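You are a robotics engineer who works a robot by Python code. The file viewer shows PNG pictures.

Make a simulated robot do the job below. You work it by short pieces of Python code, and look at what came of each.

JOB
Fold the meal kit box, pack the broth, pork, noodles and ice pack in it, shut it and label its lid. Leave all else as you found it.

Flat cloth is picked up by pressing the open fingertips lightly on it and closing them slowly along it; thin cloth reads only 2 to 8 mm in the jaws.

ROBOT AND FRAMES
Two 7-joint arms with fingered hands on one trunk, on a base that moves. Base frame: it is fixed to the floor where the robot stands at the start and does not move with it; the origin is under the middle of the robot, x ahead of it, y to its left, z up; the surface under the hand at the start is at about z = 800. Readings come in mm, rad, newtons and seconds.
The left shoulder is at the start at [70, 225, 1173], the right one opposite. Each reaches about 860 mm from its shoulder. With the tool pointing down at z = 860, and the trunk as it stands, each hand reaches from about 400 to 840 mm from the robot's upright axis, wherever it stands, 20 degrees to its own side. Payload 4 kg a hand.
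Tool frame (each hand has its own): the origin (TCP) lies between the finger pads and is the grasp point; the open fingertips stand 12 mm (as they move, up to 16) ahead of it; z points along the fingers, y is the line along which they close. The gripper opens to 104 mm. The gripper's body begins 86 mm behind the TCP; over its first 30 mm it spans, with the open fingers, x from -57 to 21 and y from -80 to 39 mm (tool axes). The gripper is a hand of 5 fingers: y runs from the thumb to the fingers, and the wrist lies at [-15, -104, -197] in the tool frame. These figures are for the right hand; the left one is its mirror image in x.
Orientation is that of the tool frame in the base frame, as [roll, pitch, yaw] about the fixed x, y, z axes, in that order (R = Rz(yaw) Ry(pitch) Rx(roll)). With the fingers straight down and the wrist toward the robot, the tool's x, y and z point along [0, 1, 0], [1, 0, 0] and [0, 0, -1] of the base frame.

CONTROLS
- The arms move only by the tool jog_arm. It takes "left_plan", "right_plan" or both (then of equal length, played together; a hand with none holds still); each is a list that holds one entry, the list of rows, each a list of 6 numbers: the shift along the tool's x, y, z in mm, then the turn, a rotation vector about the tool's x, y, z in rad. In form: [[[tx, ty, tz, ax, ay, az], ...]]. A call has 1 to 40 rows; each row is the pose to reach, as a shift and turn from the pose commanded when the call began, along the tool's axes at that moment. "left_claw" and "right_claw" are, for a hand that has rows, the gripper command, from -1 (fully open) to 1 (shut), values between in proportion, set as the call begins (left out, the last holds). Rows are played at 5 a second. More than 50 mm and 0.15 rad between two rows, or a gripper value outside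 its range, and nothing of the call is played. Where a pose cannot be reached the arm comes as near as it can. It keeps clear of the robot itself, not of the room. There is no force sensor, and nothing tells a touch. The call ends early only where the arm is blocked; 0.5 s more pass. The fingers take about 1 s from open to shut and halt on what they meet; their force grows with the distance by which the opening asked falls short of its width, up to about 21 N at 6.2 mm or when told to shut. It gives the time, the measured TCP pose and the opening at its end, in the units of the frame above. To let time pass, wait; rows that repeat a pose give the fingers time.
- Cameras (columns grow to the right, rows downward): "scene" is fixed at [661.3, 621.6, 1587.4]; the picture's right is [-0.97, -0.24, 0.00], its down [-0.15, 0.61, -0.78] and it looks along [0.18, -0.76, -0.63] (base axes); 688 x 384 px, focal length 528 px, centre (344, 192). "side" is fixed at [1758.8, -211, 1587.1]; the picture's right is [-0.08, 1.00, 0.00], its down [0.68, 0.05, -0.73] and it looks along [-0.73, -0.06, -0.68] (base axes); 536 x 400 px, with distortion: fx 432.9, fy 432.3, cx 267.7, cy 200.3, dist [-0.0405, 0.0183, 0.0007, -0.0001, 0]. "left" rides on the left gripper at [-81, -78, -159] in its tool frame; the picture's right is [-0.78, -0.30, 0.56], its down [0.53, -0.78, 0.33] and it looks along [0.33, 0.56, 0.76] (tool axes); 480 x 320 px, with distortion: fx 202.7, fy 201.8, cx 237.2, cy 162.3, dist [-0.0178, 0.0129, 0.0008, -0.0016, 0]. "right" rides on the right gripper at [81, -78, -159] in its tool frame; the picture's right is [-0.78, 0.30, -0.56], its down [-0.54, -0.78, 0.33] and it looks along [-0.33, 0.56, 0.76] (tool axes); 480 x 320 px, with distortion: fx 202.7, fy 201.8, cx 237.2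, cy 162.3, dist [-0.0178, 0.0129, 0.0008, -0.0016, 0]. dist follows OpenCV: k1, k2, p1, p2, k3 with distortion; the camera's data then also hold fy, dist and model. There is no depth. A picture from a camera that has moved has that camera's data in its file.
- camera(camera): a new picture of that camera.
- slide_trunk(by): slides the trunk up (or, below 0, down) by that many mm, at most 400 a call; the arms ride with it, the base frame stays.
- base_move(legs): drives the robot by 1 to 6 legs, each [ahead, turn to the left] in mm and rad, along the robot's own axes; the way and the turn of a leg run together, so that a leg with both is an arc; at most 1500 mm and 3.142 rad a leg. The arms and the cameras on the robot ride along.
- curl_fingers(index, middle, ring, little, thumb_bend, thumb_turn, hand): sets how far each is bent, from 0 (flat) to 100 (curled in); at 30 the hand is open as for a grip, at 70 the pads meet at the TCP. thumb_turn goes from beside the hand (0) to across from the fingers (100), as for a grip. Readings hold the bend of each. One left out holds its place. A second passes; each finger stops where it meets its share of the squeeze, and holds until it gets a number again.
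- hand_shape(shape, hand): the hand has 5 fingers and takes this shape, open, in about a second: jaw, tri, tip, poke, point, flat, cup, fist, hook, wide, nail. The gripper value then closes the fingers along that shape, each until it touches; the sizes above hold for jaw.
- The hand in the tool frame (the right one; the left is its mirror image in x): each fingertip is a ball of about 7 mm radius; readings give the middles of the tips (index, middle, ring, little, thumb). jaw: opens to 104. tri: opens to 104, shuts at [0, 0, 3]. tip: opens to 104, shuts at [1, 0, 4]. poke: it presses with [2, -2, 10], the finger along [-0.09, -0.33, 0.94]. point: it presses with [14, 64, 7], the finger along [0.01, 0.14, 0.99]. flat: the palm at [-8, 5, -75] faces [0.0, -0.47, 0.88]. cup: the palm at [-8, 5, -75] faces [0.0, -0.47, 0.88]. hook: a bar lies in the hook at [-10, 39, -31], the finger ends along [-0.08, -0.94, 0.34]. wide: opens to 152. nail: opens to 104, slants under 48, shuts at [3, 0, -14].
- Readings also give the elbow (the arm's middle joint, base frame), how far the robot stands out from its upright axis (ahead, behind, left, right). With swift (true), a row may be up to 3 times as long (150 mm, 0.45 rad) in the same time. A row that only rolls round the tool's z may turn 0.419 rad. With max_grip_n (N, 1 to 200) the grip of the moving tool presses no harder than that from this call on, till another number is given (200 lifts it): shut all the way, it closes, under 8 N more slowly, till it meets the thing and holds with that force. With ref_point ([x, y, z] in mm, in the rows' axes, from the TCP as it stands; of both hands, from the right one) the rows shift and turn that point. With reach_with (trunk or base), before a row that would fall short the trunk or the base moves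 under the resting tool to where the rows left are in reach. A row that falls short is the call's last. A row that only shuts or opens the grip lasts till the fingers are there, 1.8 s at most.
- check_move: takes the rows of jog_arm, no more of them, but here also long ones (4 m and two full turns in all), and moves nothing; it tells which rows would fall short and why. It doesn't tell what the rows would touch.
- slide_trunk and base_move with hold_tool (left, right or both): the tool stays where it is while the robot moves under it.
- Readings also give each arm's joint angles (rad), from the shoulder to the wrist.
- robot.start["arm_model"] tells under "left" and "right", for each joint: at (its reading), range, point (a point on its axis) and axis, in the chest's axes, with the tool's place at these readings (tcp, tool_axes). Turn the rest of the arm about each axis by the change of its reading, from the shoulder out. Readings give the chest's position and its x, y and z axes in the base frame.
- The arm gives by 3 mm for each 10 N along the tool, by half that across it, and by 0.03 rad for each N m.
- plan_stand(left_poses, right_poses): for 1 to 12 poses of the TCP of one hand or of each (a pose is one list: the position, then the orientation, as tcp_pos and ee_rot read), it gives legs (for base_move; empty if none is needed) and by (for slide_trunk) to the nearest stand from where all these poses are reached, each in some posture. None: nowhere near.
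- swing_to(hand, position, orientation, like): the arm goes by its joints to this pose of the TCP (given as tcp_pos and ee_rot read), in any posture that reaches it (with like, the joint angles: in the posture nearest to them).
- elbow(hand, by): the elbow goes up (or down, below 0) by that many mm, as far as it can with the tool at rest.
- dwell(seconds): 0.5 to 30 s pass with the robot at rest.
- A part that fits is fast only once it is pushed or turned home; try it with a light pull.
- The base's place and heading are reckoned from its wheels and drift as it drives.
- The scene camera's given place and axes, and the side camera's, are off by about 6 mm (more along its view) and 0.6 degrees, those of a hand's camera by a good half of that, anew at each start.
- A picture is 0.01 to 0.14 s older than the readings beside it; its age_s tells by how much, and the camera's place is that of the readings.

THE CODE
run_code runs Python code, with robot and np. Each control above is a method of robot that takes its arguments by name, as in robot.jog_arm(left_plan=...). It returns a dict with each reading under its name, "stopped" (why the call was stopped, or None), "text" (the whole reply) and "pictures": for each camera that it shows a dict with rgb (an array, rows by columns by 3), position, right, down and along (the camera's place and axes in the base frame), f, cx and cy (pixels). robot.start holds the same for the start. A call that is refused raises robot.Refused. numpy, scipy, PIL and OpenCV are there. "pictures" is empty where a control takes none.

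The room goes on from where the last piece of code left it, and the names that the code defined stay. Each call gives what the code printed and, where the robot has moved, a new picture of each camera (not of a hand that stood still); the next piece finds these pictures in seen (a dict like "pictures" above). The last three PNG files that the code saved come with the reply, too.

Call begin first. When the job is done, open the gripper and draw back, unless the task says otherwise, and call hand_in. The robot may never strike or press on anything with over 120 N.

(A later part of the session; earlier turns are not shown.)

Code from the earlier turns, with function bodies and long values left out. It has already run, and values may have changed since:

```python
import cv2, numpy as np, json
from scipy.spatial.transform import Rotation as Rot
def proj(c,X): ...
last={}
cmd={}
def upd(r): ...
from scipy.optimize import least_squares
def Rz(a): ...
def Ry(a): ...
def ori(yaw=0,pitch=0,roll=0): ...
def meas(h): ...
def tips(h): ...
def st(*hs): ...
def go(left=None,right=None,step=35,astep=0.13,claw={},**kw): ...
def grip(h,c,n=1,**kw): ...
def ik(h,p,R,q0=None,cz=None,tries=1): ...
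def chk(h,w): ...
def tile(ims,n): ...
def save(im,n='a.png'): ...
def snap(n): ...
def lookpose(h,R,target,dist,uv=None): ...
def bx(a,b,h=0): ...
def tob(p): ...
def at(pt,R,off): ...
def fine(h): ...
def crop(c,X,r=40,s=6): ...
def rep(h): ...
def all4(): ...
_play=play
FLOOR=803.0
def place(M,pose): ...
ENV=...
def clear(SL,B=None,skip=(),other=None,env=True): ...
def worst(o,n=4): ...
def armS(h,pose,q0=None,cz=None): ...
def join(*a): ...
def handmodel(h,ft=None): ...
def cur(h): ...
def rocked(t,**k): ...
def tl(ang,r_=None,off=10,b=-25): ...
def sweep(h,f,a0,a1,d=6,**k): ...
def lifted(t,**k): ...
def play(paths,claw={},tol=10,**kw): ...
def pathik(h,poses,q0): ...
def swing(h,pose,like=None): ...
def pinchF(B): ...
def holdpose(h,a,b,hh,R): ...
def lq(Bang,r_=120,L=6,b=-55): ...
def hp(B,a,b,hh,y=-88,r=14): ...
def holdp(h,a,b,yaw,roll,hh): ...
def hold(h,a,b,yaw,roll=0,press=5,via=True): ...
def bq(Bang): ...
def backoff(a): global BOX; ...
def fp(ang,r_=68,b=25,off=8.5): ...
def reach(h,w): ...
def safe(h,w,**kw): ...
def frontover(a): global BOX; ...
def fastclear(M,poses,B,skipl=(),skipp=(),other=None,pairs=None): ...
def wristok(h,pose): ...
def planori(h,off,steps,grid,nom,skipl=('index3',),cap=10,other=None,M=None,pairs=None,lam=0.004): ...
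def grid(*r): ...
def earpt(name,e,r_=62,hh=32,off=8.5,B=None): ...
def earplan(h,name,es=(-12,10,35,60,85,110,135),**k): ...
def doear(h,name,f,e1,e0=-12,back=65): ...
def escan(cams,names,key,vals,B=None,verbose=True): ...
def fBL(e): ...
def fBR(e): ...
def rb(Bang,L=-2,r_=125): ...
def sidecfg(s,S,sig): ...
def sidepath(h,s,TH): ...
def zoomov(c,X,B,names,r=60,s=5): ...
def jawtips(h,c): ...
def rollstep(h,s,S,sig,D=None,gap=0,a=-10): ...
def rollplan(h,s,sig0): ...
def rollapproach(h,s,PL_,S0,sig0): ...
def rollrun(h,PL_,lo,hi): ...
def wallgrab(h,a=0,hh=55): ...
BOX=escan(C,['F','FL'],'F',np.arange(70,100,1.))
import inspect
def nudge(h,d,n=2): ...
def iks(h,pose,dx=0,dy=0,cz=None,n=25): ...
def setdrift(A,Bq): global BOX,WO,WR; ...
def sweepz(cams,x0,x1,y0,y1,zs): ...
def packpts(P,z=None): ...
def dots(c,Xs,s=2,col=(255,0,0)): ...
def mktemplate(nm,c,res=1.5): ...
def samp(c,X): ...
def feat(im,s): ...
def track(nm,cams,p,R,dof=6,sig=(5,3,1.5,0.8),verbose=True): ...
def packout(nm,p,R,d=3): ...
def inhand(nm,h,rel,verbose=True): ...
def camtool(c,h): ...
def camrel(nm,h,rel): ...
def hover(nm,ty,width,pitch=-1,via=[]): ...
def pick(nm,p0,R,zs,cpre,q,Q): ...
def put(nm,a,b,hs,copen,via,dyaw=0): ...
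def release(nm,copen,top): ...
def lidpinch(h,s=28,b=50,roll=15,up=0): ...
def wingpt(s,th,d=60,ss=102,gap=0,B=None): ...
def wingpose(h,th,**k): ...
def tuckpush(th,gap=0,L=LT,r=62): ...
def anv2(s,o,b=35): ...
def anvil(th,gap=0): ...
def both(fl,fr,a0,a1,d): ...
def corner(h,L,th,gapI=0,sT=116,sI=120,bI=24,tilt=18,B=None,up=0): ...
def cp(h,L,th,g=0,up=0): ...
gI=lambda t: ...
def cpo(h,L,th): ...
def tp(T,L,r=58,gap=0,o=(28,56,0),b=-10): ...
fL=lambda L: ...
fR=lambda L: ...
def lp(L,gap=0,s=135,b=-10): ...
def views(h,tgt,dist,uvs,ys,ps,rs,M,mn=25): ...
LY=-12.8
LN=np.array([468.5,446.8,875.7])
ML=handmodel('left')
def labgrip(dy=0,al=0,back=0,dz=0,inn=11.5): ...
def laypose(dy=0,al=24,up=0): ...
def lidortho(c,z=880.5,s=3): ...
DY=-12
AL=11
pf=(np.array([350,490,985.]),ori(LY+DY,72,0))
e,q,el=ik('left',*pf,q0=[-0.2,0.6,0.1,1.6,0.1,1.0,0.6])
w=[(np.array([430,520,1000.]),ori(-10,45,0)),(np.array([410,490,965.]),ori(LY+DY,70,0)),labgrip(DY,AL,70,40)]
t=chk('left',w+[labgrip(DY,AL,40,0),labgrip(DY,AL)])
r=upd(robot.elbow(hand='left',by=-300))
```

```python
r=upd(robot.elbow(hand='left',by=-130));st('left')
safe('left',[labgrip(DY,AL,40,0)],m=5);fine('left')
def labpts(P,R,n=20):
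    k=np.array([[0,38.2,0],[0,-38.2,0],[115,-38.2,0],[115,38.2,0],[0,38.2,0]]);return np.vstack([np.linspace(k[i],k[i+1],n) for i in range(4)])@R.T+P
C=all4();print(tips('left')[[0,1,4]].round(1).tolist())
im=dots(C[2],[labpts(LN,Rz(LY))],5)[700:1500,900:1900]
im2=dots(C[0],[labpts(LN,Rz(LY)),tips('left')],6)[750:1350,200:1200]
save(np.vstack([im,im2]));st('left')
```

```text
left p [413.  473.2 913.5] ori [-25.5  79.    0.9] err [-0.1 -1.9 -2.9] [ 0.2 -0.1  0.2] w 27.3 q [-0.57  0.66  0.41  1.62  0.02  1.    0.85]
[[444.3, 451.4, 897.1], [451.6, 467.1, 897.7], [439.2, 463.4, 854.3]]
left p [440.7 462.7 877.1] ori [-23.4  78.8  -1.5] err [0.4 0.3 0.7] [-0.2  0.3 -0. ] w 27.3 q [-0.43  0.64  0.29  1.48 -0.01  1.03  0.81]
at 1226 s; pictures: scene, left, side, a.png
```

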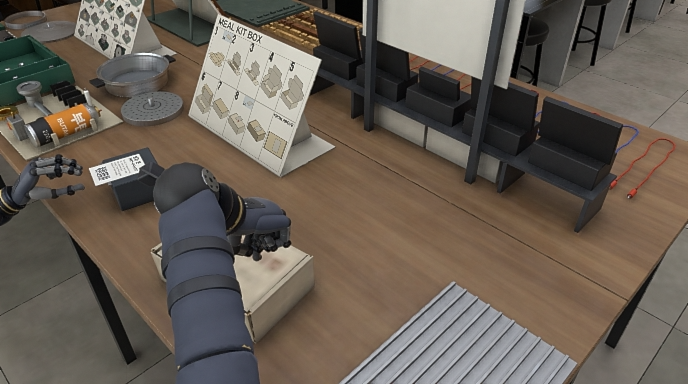

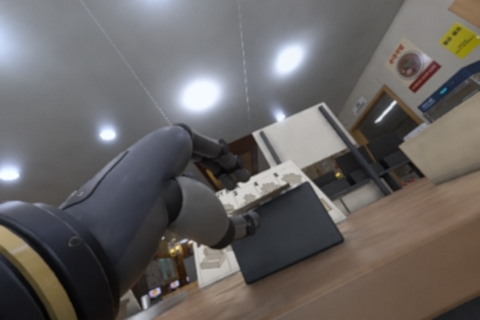

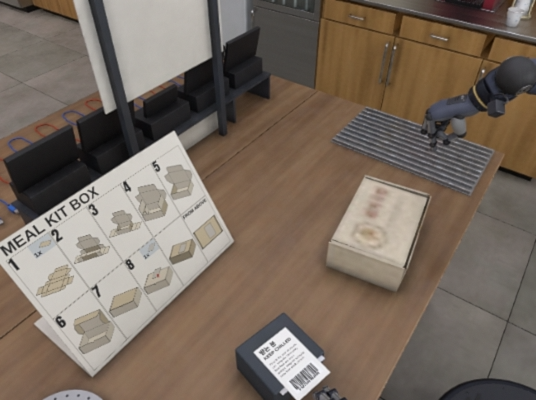

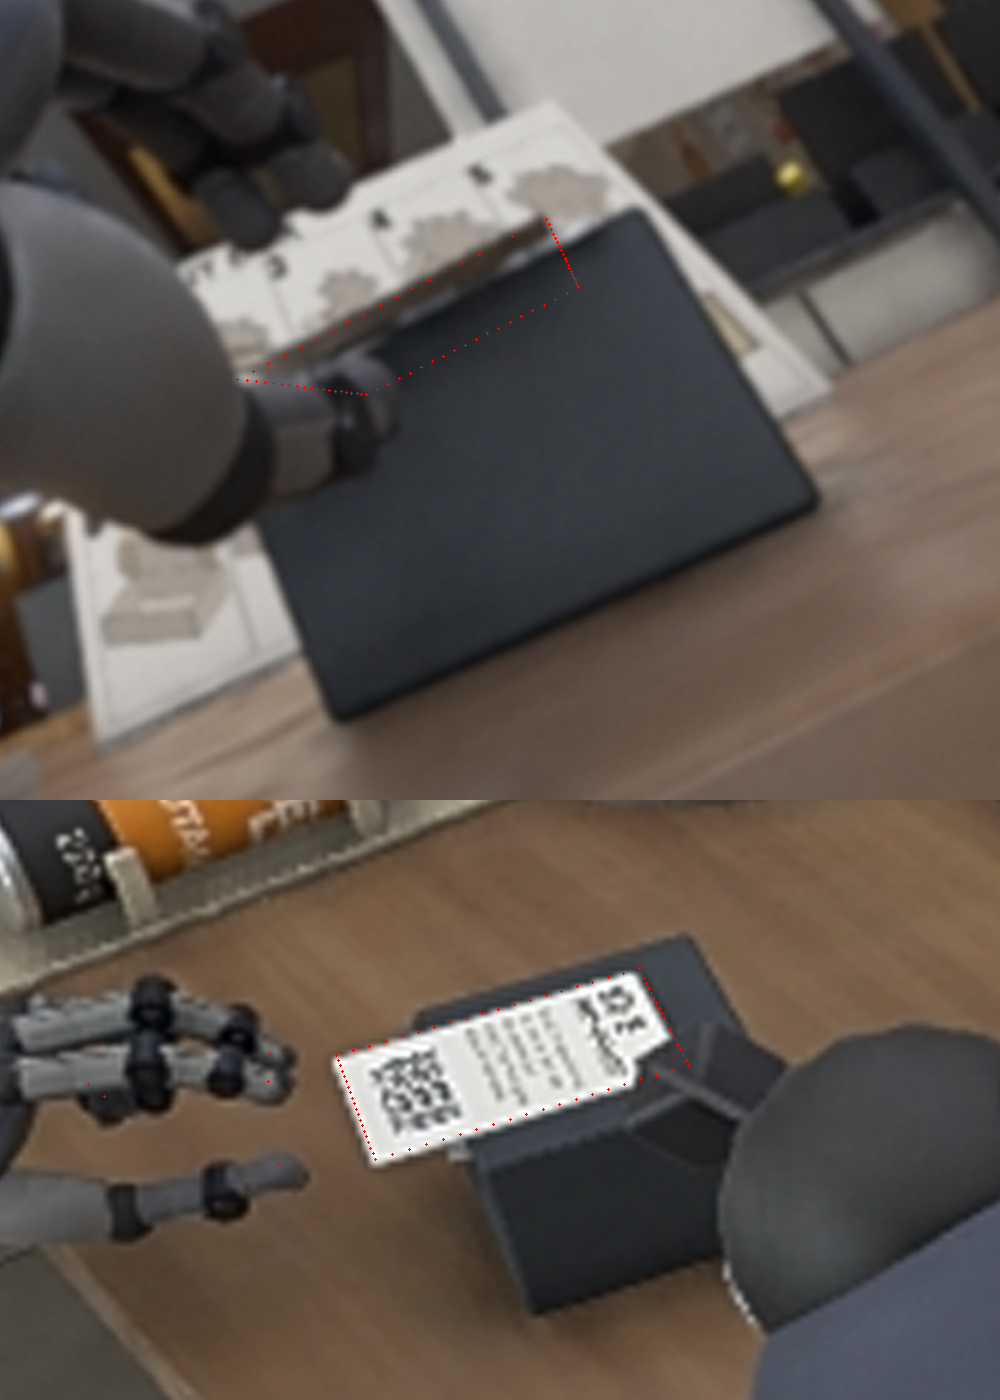

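```python
g=labgrip(DY,AL,inn=12.5)
fut=[g,(g[0]+[0,0,60],g[1]),(np.array([480,250,990.]),Rz(0)@Ry(22)@ori(DY,90,0)),laypose(DY,24,40),laypose(DY,24)]
print(chk('left',fut)[:200])
go(left=g,step=10);print(meas('left')[0]-g[0])
grip('left',0.75,3);print(last['left_grip_width'],tips('left')[[0,1,4]].round(1).tolist())
c1=snap('left')
grip('left',1,5,max_grip_n=10);print(last['left_grip_width'],tips('left')[[0,1,4]].round(1).tolist(),meas('left')[0]-g[0])
C=all4()
def labview(C,P=LN,R=Rz(LY)):
    return tile([crop(C[0],P+R@[50,0,0],55,7),crop(C[1],P+R@[50,0,0],55,7),crop(C[2],P+R@[20,0,0],77,5)],3)
save(np.hstack([labview(C)]));save(crop(c1,LN,77,5),'b.png')
```

```text
every row is in reach
left fingertips at the last pose, as now bent (base frame): [[1054.0, 29.0, 945.0], [1069.0, 20.0, 944.0], [1117.0, 68.0, 940.0], [1130.0, 67.0, 941.0], [1068.0, 42.0, 904.0]]
[-0.3781849  -0.36188134  0.63216852]
12.3 [[481.2, 436.4, 890.5], [489.1, 451.6, 890.4], [477.7, 445.8, 863.8]]
0.0 [[479.3, 436.8, 884.1], [485.9, 453.4, 883.0], [480.3, 445.1, 872.8]] [0.89549875 0.62692094 2.03216852]
at 1230 s; pictures: scene, left, side, b.png
```

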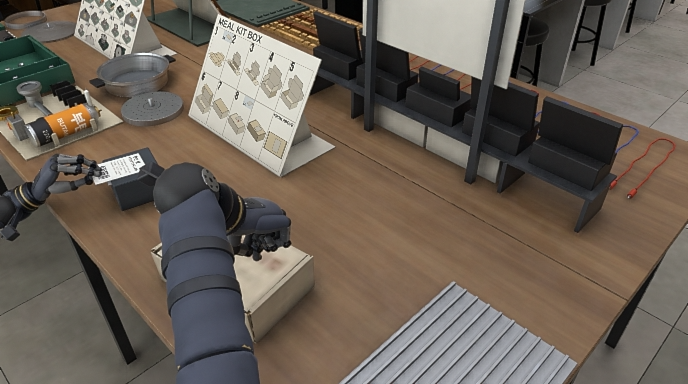

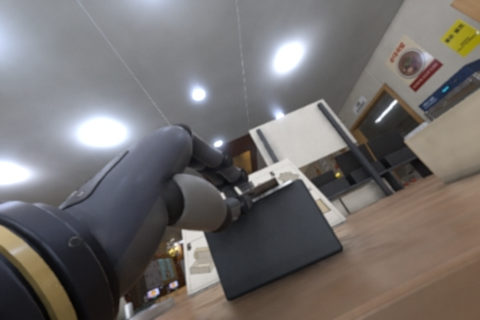

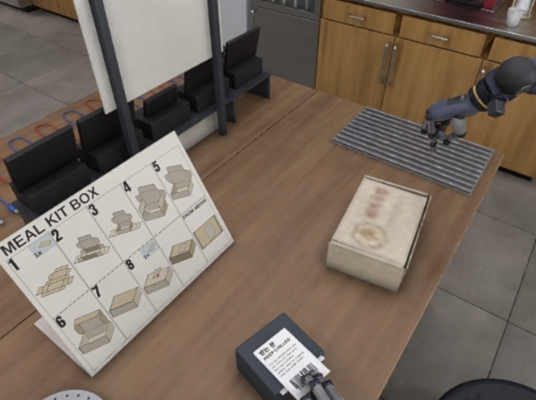

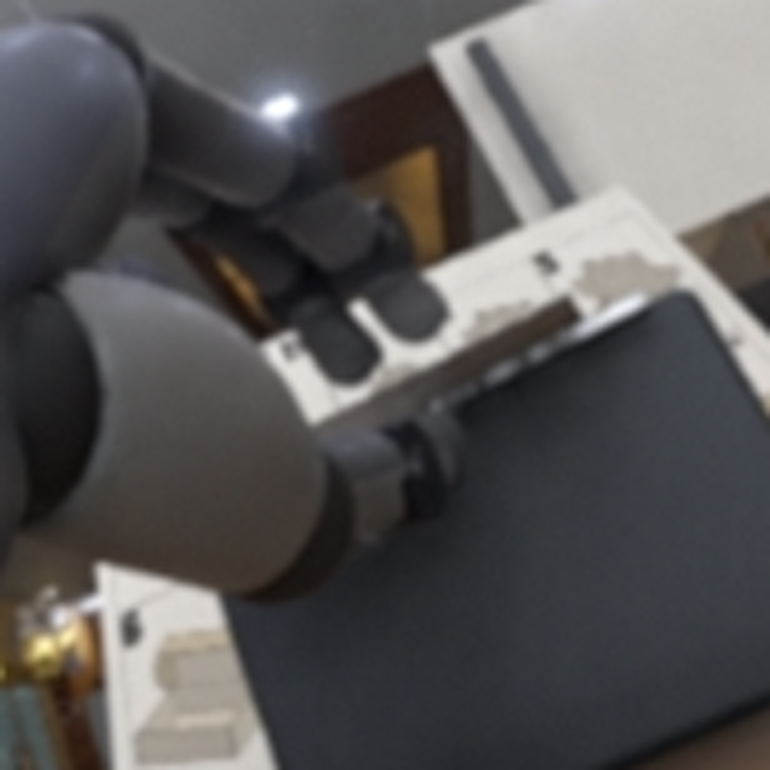

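```python
go(left=(g[0]+[0,0,10],g[1]),step=3);print(meas('left')[0]-cmd['left'][0],tips('left')[[0,1,4]].round(1).tolist())
C=all4();save(labview(C),'c.png')
```

```text
[0.24524111 0.93863394 0.43216852] [[478.7, 437.1, 892.4], [485.2, 453.7, 891.4], [479.1, 446.1, 881.4]]
at 1232 s; pictures: scene, left, side
```

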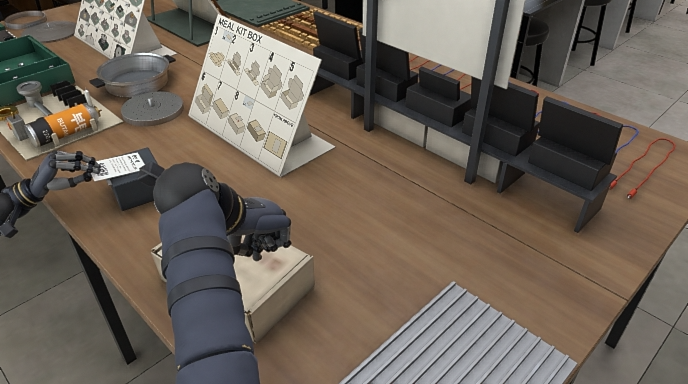

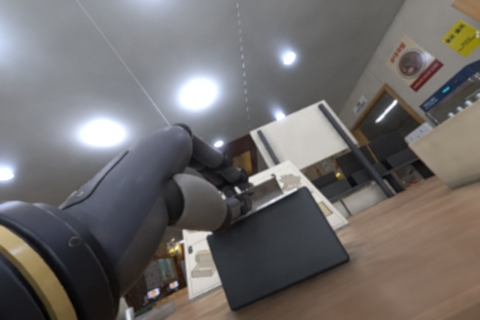

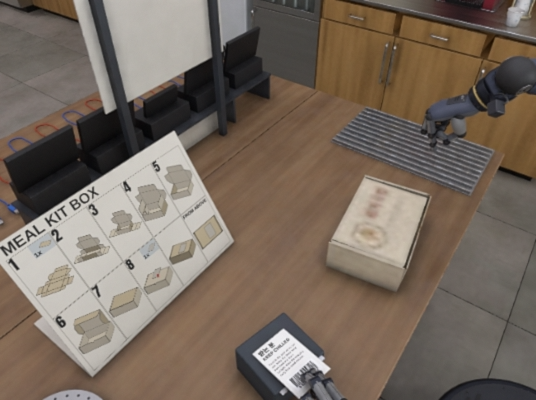

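```python
def labview(C,P=LN,R=Rz(LY)):
    return tile([crop(C[0],P+R@[50,0,0],50,6),crop(C[1],P+R@[50,0,0],50,6),crop(C[2],P+R@[20,0,0],75,4)],3)
v1=labview(C)
go(left=(g[0]+[0,0,30],g[1]),step=4);print(meas('left')[0]-cmd['left'][0],tips('left')[[0,1,4]].round(1).tolist())
C=all4();save(np.vstack([v1,labview(C)]),'a.png')
```

```text
[-0.92363785  0.36094719  1.83216852] [[477.5, 436.5, 913.8], [484.1, 453.1, 912.8], [477.9, 445.5, 902.8]]
at 1233 s; pictures: scene, left, side, a.png
```

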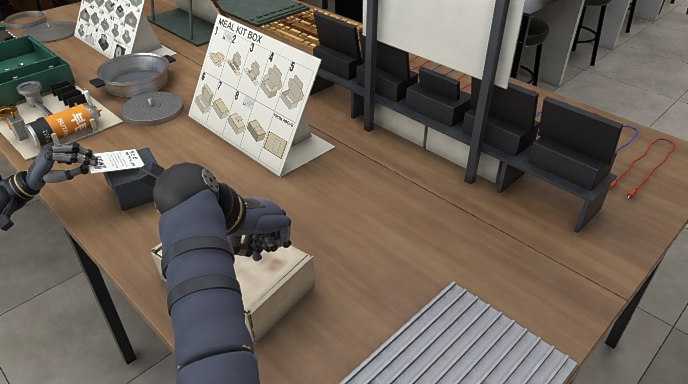

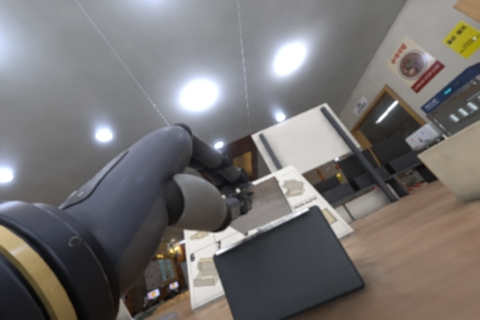

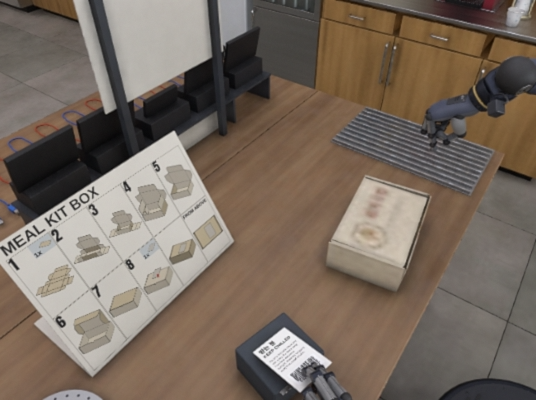

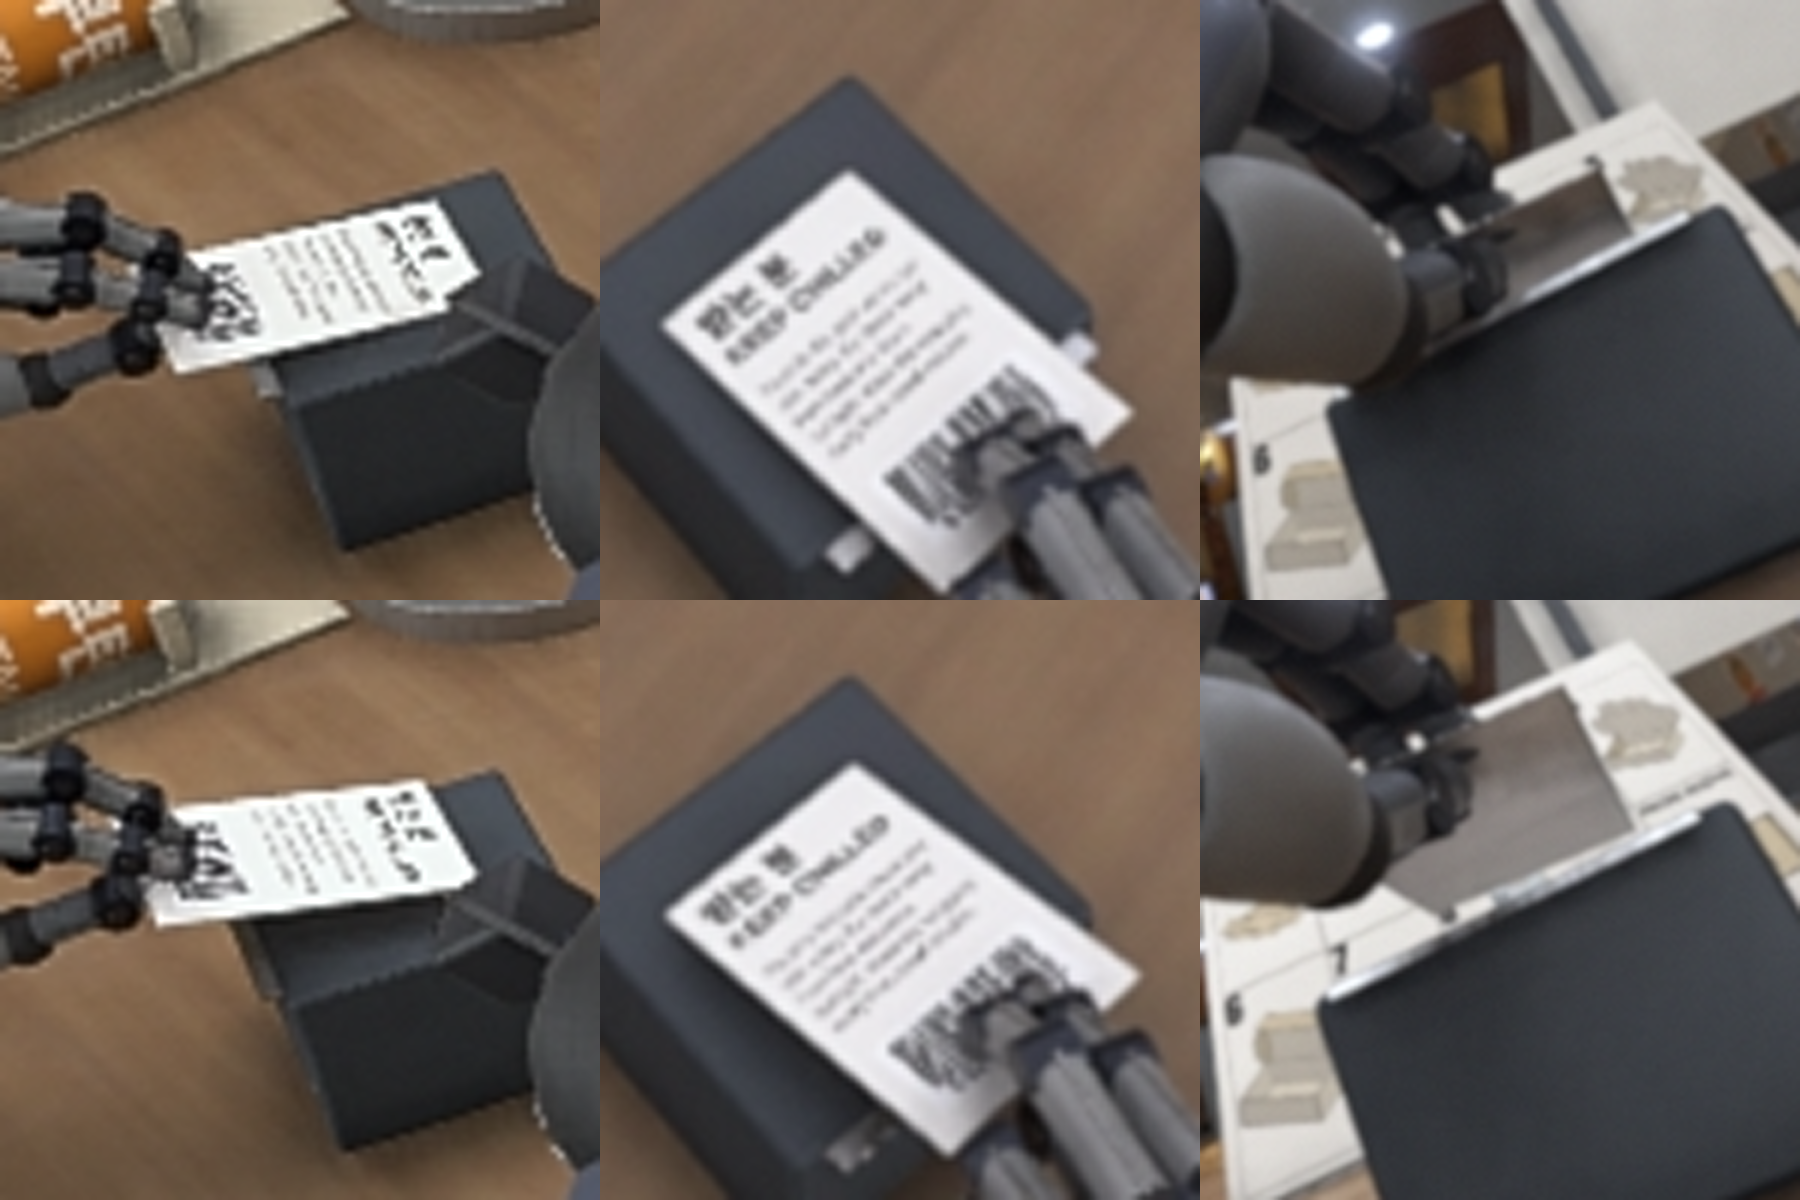

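```python
del ENV['label']
Rv=ori(45,8,15);pv=lookpose('right',Rv,bx(0,-17,90),290,uv=(125,140));print(pv[0])
safe('right',[pv],m=15)
# label frame in the tool frame, first guess: as picked, drooping with the pinch
def labrel0():
    p,R=g;Rl=Rz(LY)@Ry(10);P=LN+Rz(LY)@[12.5,0,2]-Rl@[12.5,0,0];return R.T@(P-p),R.T@Rl
LR=labrel0()
def laypose2(al=22,up=0,a=2,b=-17,yaw=0):
    Rl=Rz(BOX['yaw']+yaw)@Ry(al);P=bx(a+57.5,b,LIDH(a+57.5)+up)-Rl@[115,0,0];R=Rl@LR[1].T;return (P-R@LR[0],R)
LIDH=lambda a:np.interp(a,[-78,85],[78.5,82])
w=[(g[0]+[0,0,65],g[1]),(np.array([480,260,975.]),Rz(0)@Ry(20)@LR[1].T),laypose2(up=40)]
print(worst(clear(place(handmodel('left'),laypose2()),BOX,(),cur('right')),4))
reach('left',w+[laypose2()]);go(left=w,step=20,astep=0.07);fine('left')
C=all4();p,R=meas('left');P,Rl=p+R@LR[0],R@LR[1]
save(tile([dots(c,[labpts(P,Rl)],5)[max(0,int(proj(c,P+Rl@[57,0,0])[1]*5)-400):,max(0,int(proj(c,P+Rl@[57,0,0])[0]*5)-400):][:800,:800] for c in C],2));st()
```

```text
[ 619.18699657 -135.75151873  953.09777308]
thumb2/F:20 thumb1/F:20 thumb2/L:20 thumb3/L:21
left p [517.7  -5.2 959.8] ori [ 4.4 67.2 -6.7] err [ 1.4 -0.  -1.4] [-0.1 -0.   0. ] w 0.0 q [ 0.19  0.04 -0.94  1.86 -1.44 -0.95  1.34]
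right p [ 619.8 -137.2  953.5] ori [45.   8.1 15.2] err [ 0.6 -1.5  0.4] [0.2 0.  0. ] w 0.0 q [ 1.17  0.73 -1.02  1.31  1.72 -1.08 -0.35]
at 1242 s; pictures: scene, right, left, side, a.png
```

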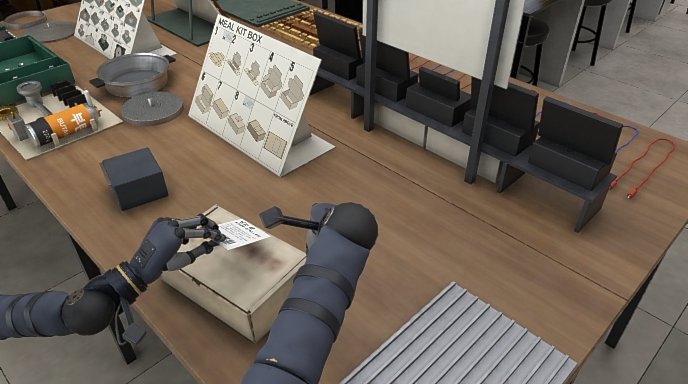

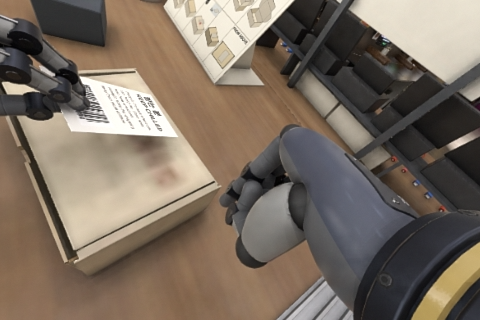

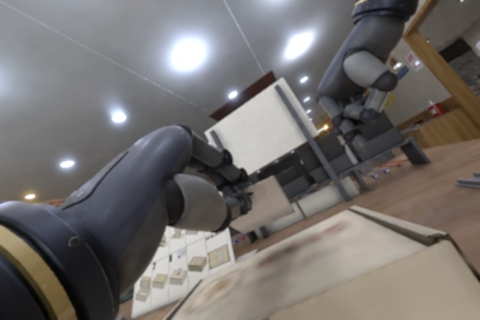

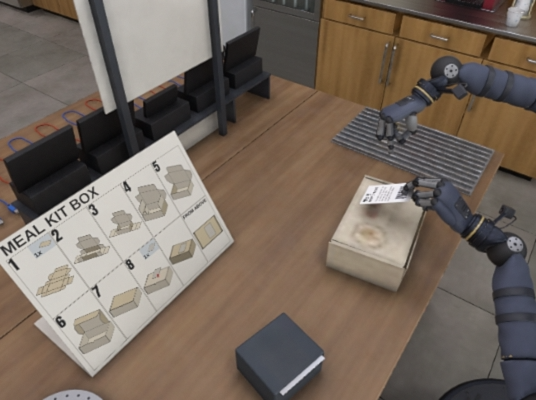

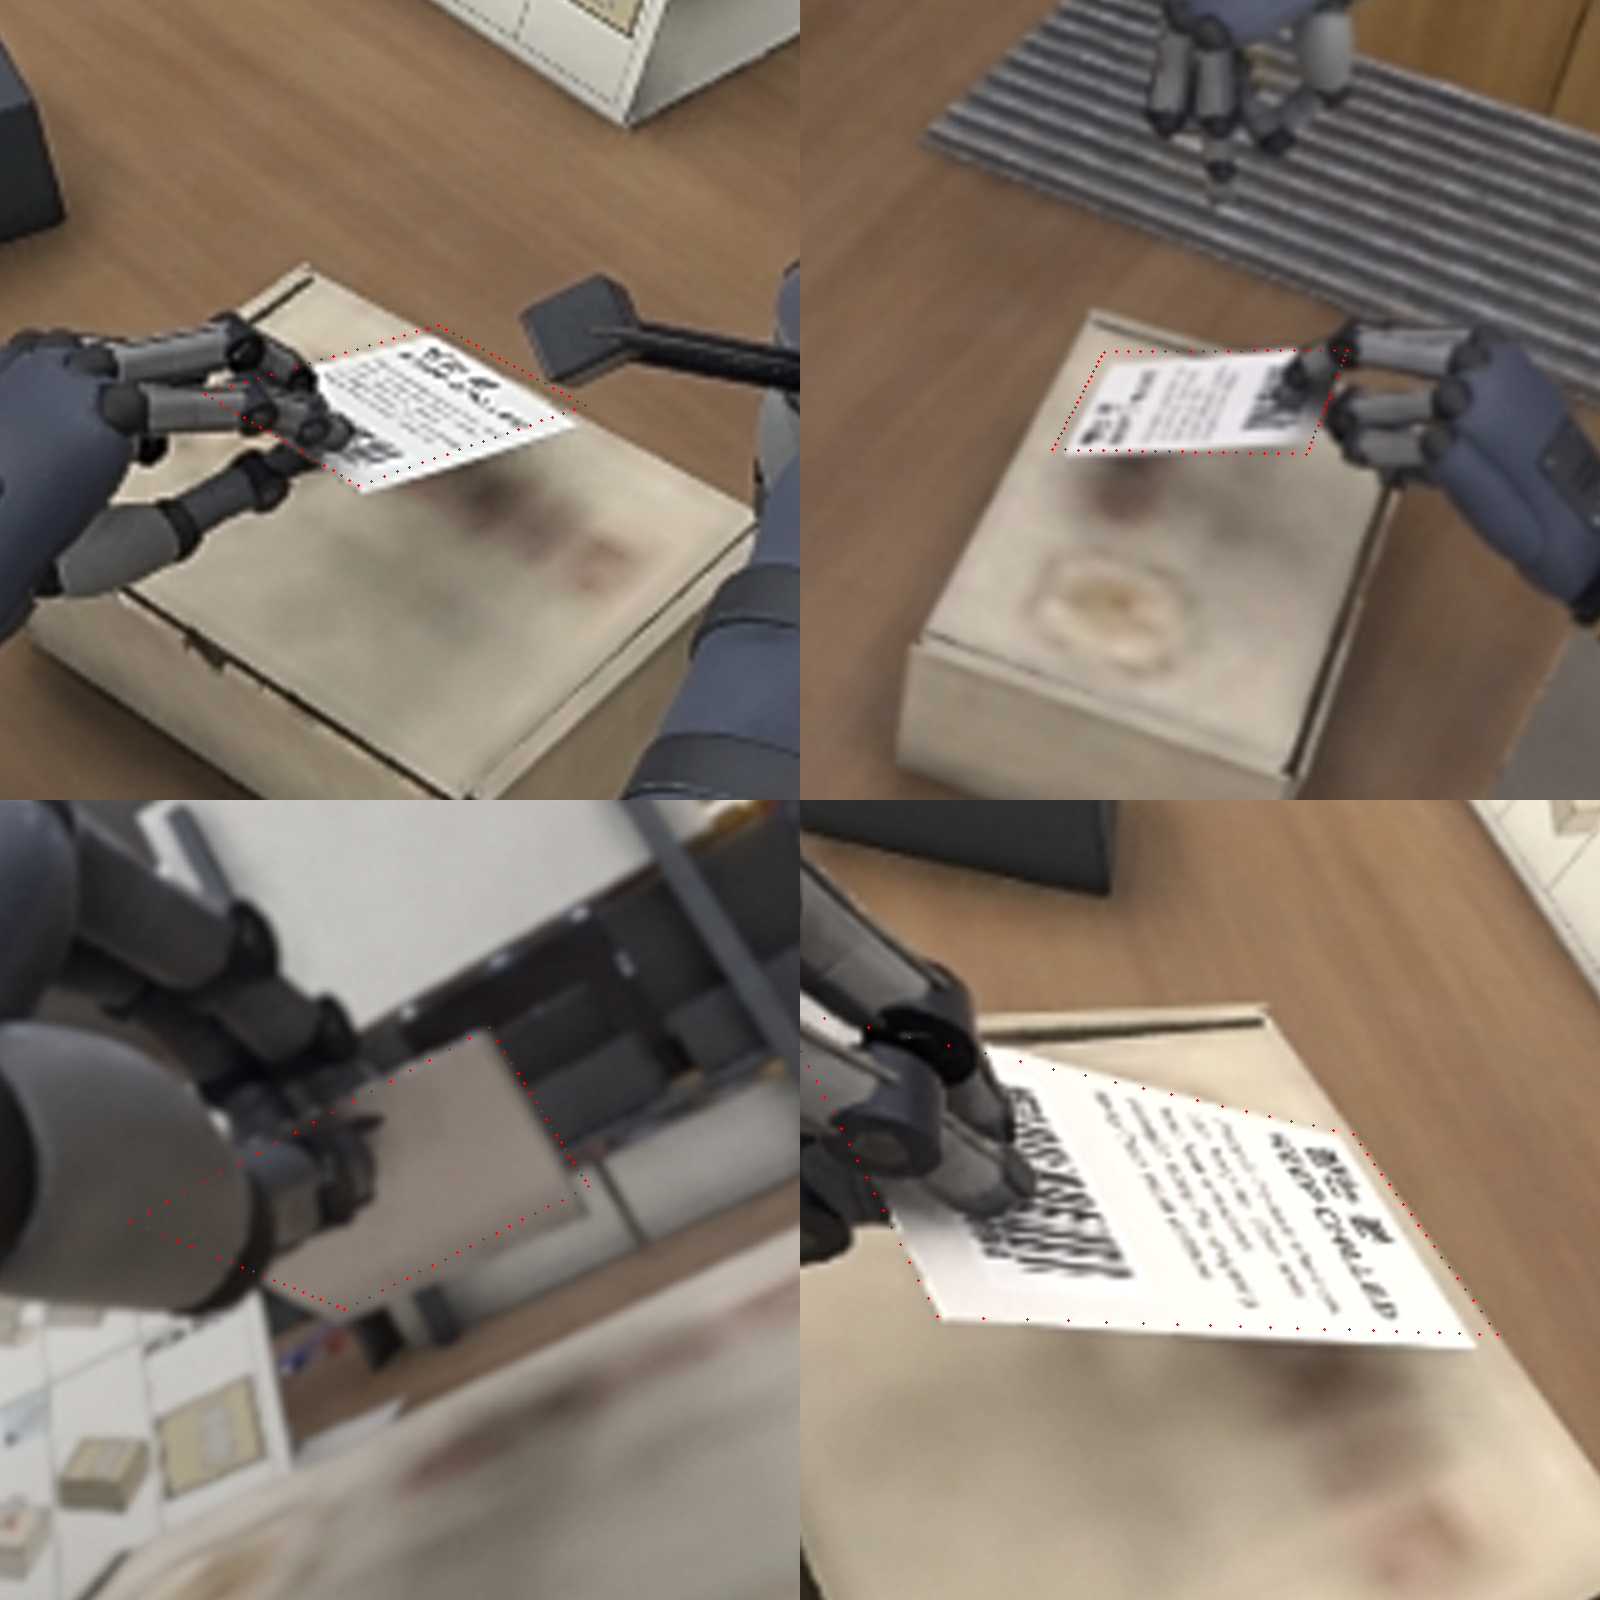

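```python
K={'NL':[0,38.2,0],'NR':[0,-38.2,0],'FR':[115,-38.2,0],'FL':[115,38.2,0]}
ob=[{'FL':(428,334),'FR':(577,423),'NR':(362,494)},{'FL':(264,459),'FR':(308,366),'NL':(503,444)},{'NR':(478,234),'FR':(586,415),'FL':(333,525)},{'FL':(543,336),'FR':(677,549),'NR':(142,518)}]
offs=[np.maximum(0,(proj(c,P+Rl@[57,0,0])*5).astype(int)-400) for c in C]
def f(x):
    P2=P+x[:3];R2=Rot.from_rotvec(x[3:]/100).as_matrix()@Rl
    return np.concatenate([proj(c,P2+R2@K[k])-(o+np.array(u))/5 for c,o,d in zip(C,offs,ob) for k,u in d.items()])
o=least_squares(f,np.zeros(6));print(o.x.round(1),o.fun.round(1))
P2=P+o.x[:3];R2=Rot.from_rotvec(o.x[3:]/100).as_matrix()@Rl
print(Rot.from_matrix(Rz(-BOX['yaw'])@R2).as_euler('xyz',degrees=True).round(1),{k:tob(P2+R2@v).round(1).tolist() for k,v in K.items()})
pm=(p+cmd['left'][0])/2;LR=(R.T@(P2-pm),R.T@R2)
ML=handmodel('left')
for al in(24,21,18,16): print(al,worst(clear(place(ML,laypose2(al)),BOX,(),cur('right')),4),chk('left',[laypose2(al)])[:40])
```

```text
[ 0.4  0.8  1.8  5.1  7.3 -0.3] [ 0.3 -0.8 -0.2 -0.6 -0.9 -1.7 -1.9  0.1 -0.6  0.6  0.8  0.7  1.8 -0.2  1.1  0.5  0.9 -0.1 -0.7 -0.1 -0.  -0.5 -0.6 -0.6]
[ 3.9 25.6  1.4] {'NL': [-45.1, 21.6, 167.2], 'NR': [-45.5, -54.7, 162.6], 'FR': [58.2, -52.2, 112.9], 'FL': [58.6, 24.1, 117.6]}
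24 thumb1/F:20 thumb2/F:21 thumb2/L:22 thumb3/L:23 every row is in reach
left fingertips at
21 thumb2/F:13 thumb1/F:13 thumb2/L:16 thumb3/L:17 every row is in reach
left fingertips at
18 thumb2/F:5 thumb1/F:6 thumb2/T:10 thumb2/L:10 every row is in reach
left fingertips at
16 thumb2/F:0 thumb1/F:2 thumb2/T:5 thumb2/L:5 every row is in reach
left fingertips at
at 1242 s; pictures: scene, side
```

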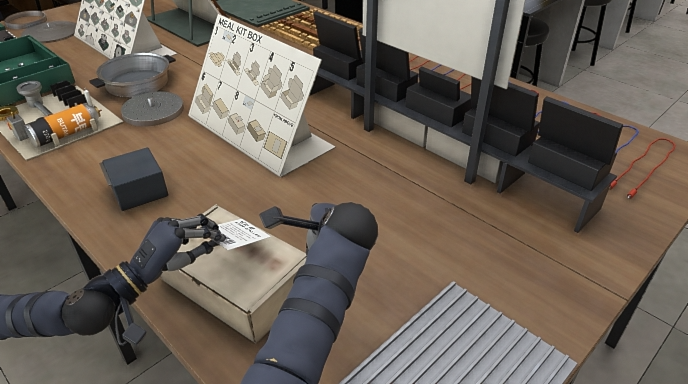

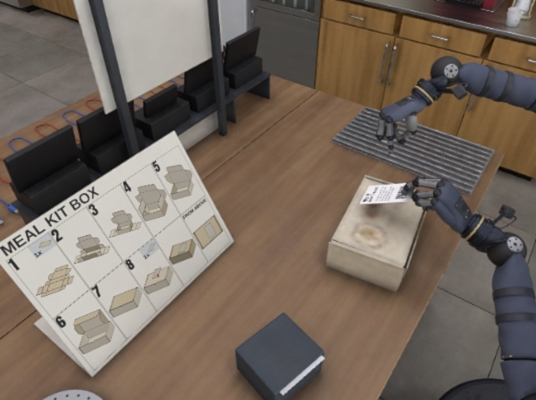

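```python
go(left=[laypose2(20,25),laypose2(19,6)],step=8,astep=0.05);fine('left')
def labshow(C,P,Rl,s=5,half=400):
    ims=[];offs=[]
    for c in C:
        o=np.maximum(0,(proj(c,P+Rl@[57,0,0])*s).astype(int)-half);offs.append(o);ims.append(dots(c,[labpts(P,Rl)],s)[o[1]:,o[0]:][:2*half,:2*half])
    save(tile(ims,2));return offs
C=all4();p,R=meas('left');P,Rl=p+R@LR[0],R@LR[1];offs=labshow(C,P,Rl)
print({k:tob(P+Rl@v).round(1).tolist() for k,v in K.items()},rep('left'))
```

```text
{'NL': [-49.8, 20.6, 124.3], 'NR': [-50.0, -55.8, 124.4], 'FR': [58.5, -56.1, 86.2], 'FL': [58.6, 20.3, 86.1]} [-0.7 -0.6 -0.6]
at 1244 s; pictures: scene, left, side, a.png
```

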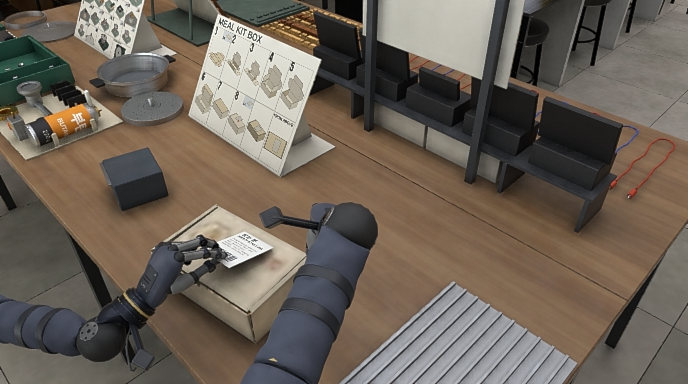

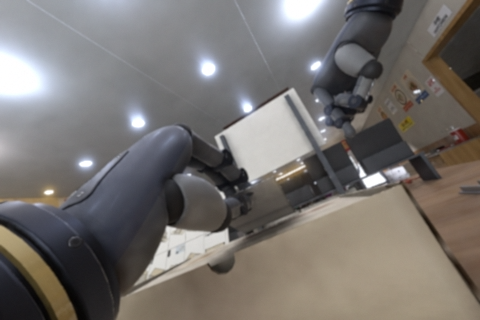

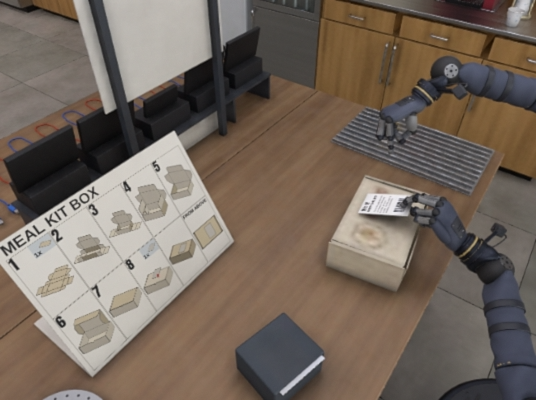

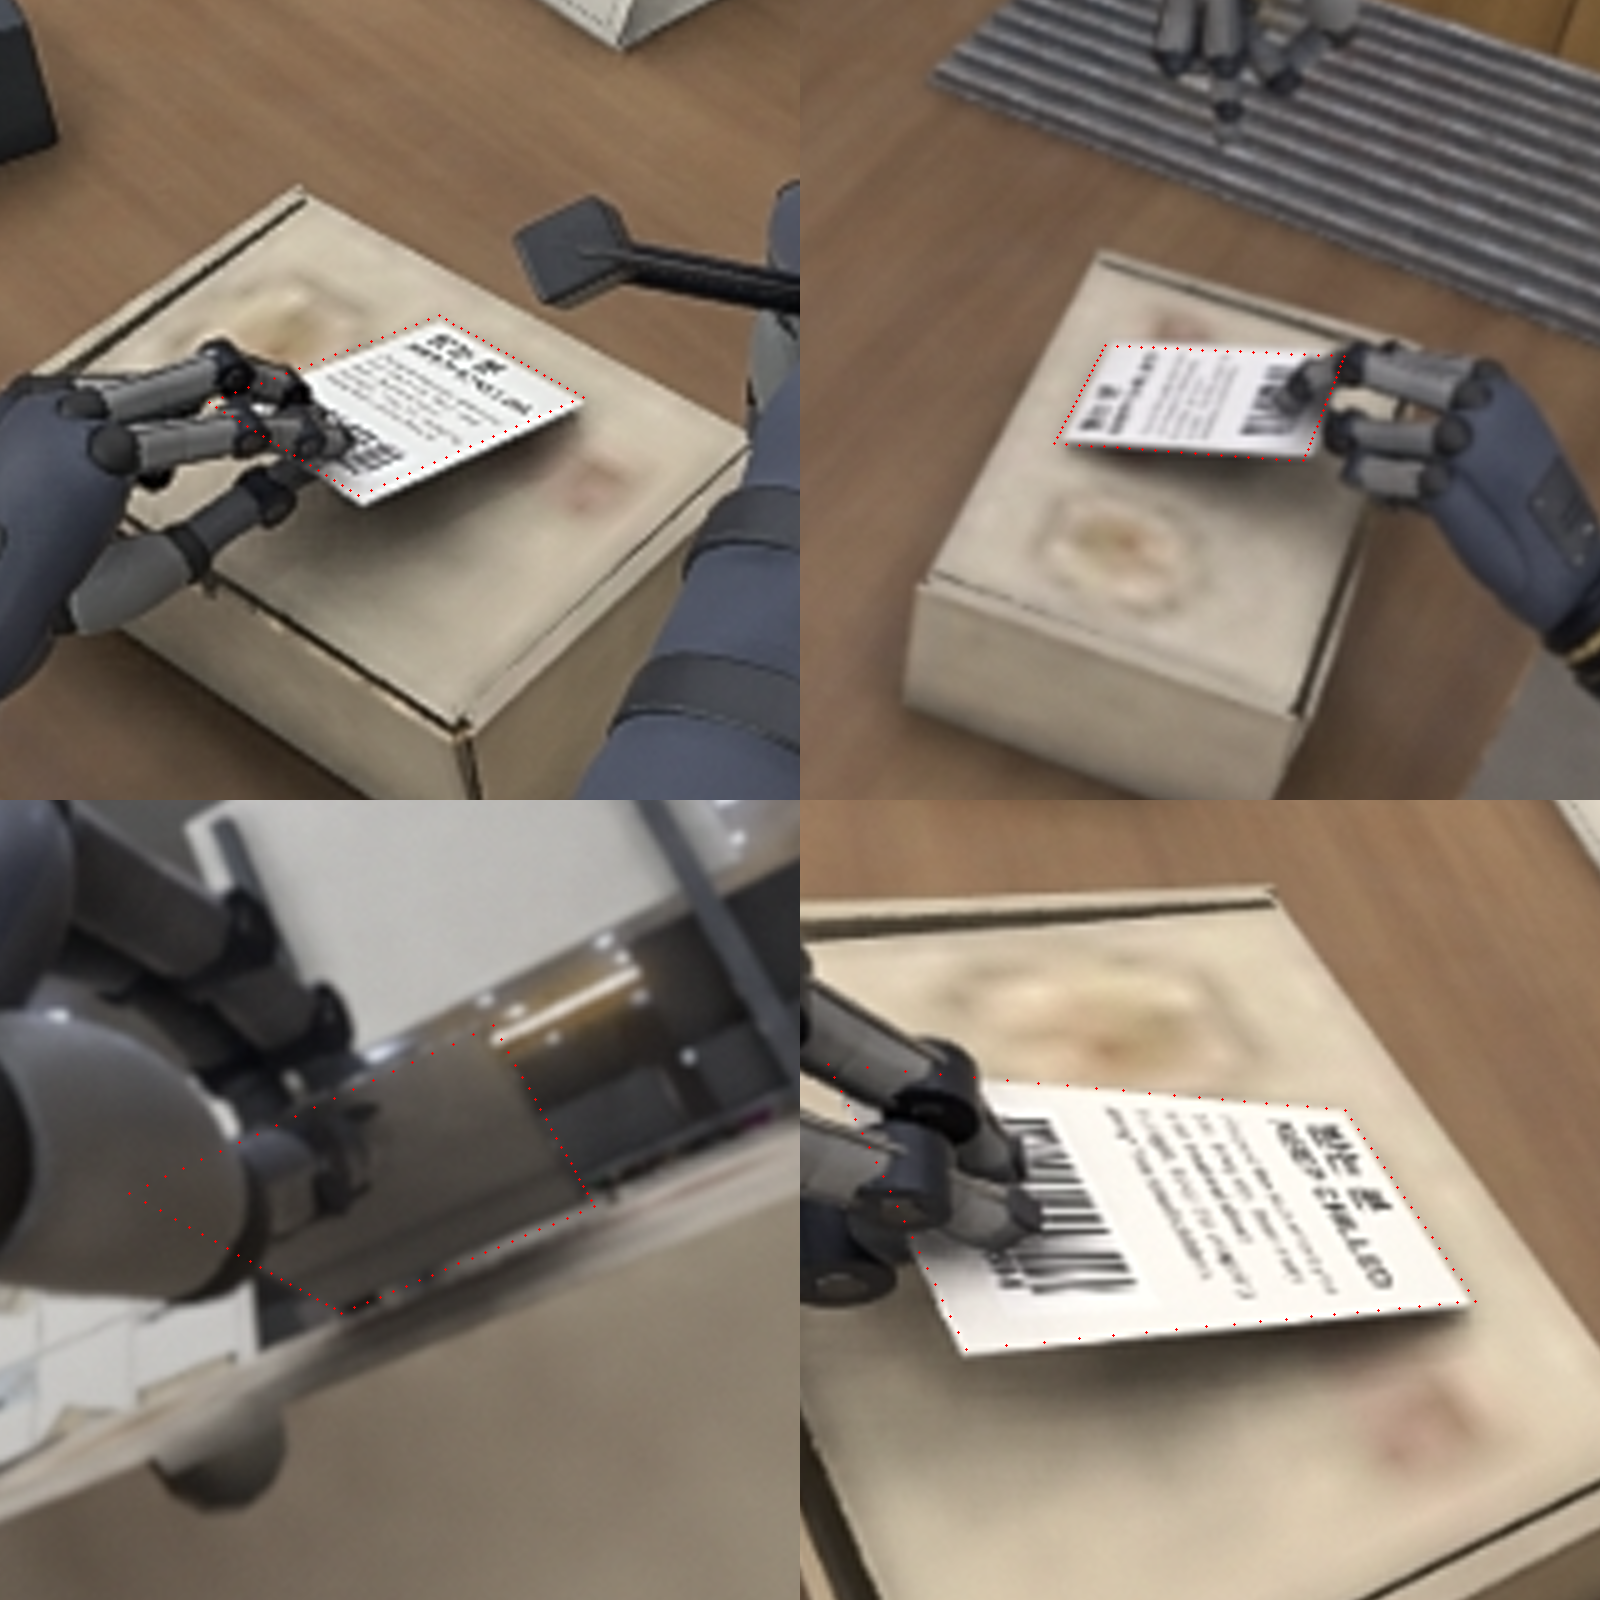

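```python
go(left=[laypose2(19,0.5,a=4,b=-16.5)],step=3,astep=0.05)
C=all4();p,R=meas('left');P,Rl=p+R@LR[0],R@LR[1]
print({k:tob(P+Rl@v).round(1).tolist() for k,v in K.items()},rep('left'),last['left_fingertips'])
p,R=cmd['left'];th0=p+R@np.array(last['left_fingertips'][4]);print(tob(th0))
ft=np.array(last['left_fingertips']);ft[[0,1],1]=14;ft[4,1]=-14;M75=handmodel('left',ft);THO=np.array([0,-14,2.8])
Rbx=Rz(BOX['yaw'])
def thpose(da,h,extra):
    t=tob(th0);return at(bx(t[0]+da,t[1],h),Rbx@Ry(extra)@Rbx.T@R,THO)
for da,h,ex in((0,tob(th0)[2]-2,4),(-2,102,16),(-3,94,26),(-3,91,32),(-25,91,32)):
    print(da,h,ex,worst(clear(place(M75,thpose(da,h,ex)),BOX,(),cur('right')),4))
print(chk('left',[thpose(-2,102,16),thpose(-3,92,30),thpose(-30,93,30)])[:100])
labshow(C,P,Rl)
```

```text
{'NL': [-48.3, 20.8, 119.8], 'NR': [-48.5, -55.6, 119.8], 'FR': [60.0, -55.8, 81.7], 'FL': [60.2, 20.6, 81.7]} [-1.2 -0.9  0.3] [[-8.1, 6.1, 2.7], [9.7, 5.3, 2.7], [24.8, -3.7, -66.5], [37.3, -5.3, -70.8], [-0.1, -4.4, 2.6]]
[-38.48872459 -17.4791757  109.00933487]
0 107.00933487340399 4 thumb2/F:12 thumb2/L:12 thumb1/F:13 thumb3/L:13
-2 102 16 thumb2/L:11 thumb3/L:12 thumb2/T:15 thumb2/F:16
-3 94 26 thumb2/L:7 thumb3/L:7 thumb2/T:11 thumb3/T:11
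-3 91 32 thumb3/L:4 thumb2/L:6 thumb2/T:10 thumb3/T:11
-25 91 32 thumb2/F:3 thumb3/F:4 thumb3/L:5 thumb3/T:6
every row is in reach
left fingertips at the last pose, as now bent (base frame): [[1066.0, 53.0, 91
at 1245 s; pictures: scene, left, side, a.png
```

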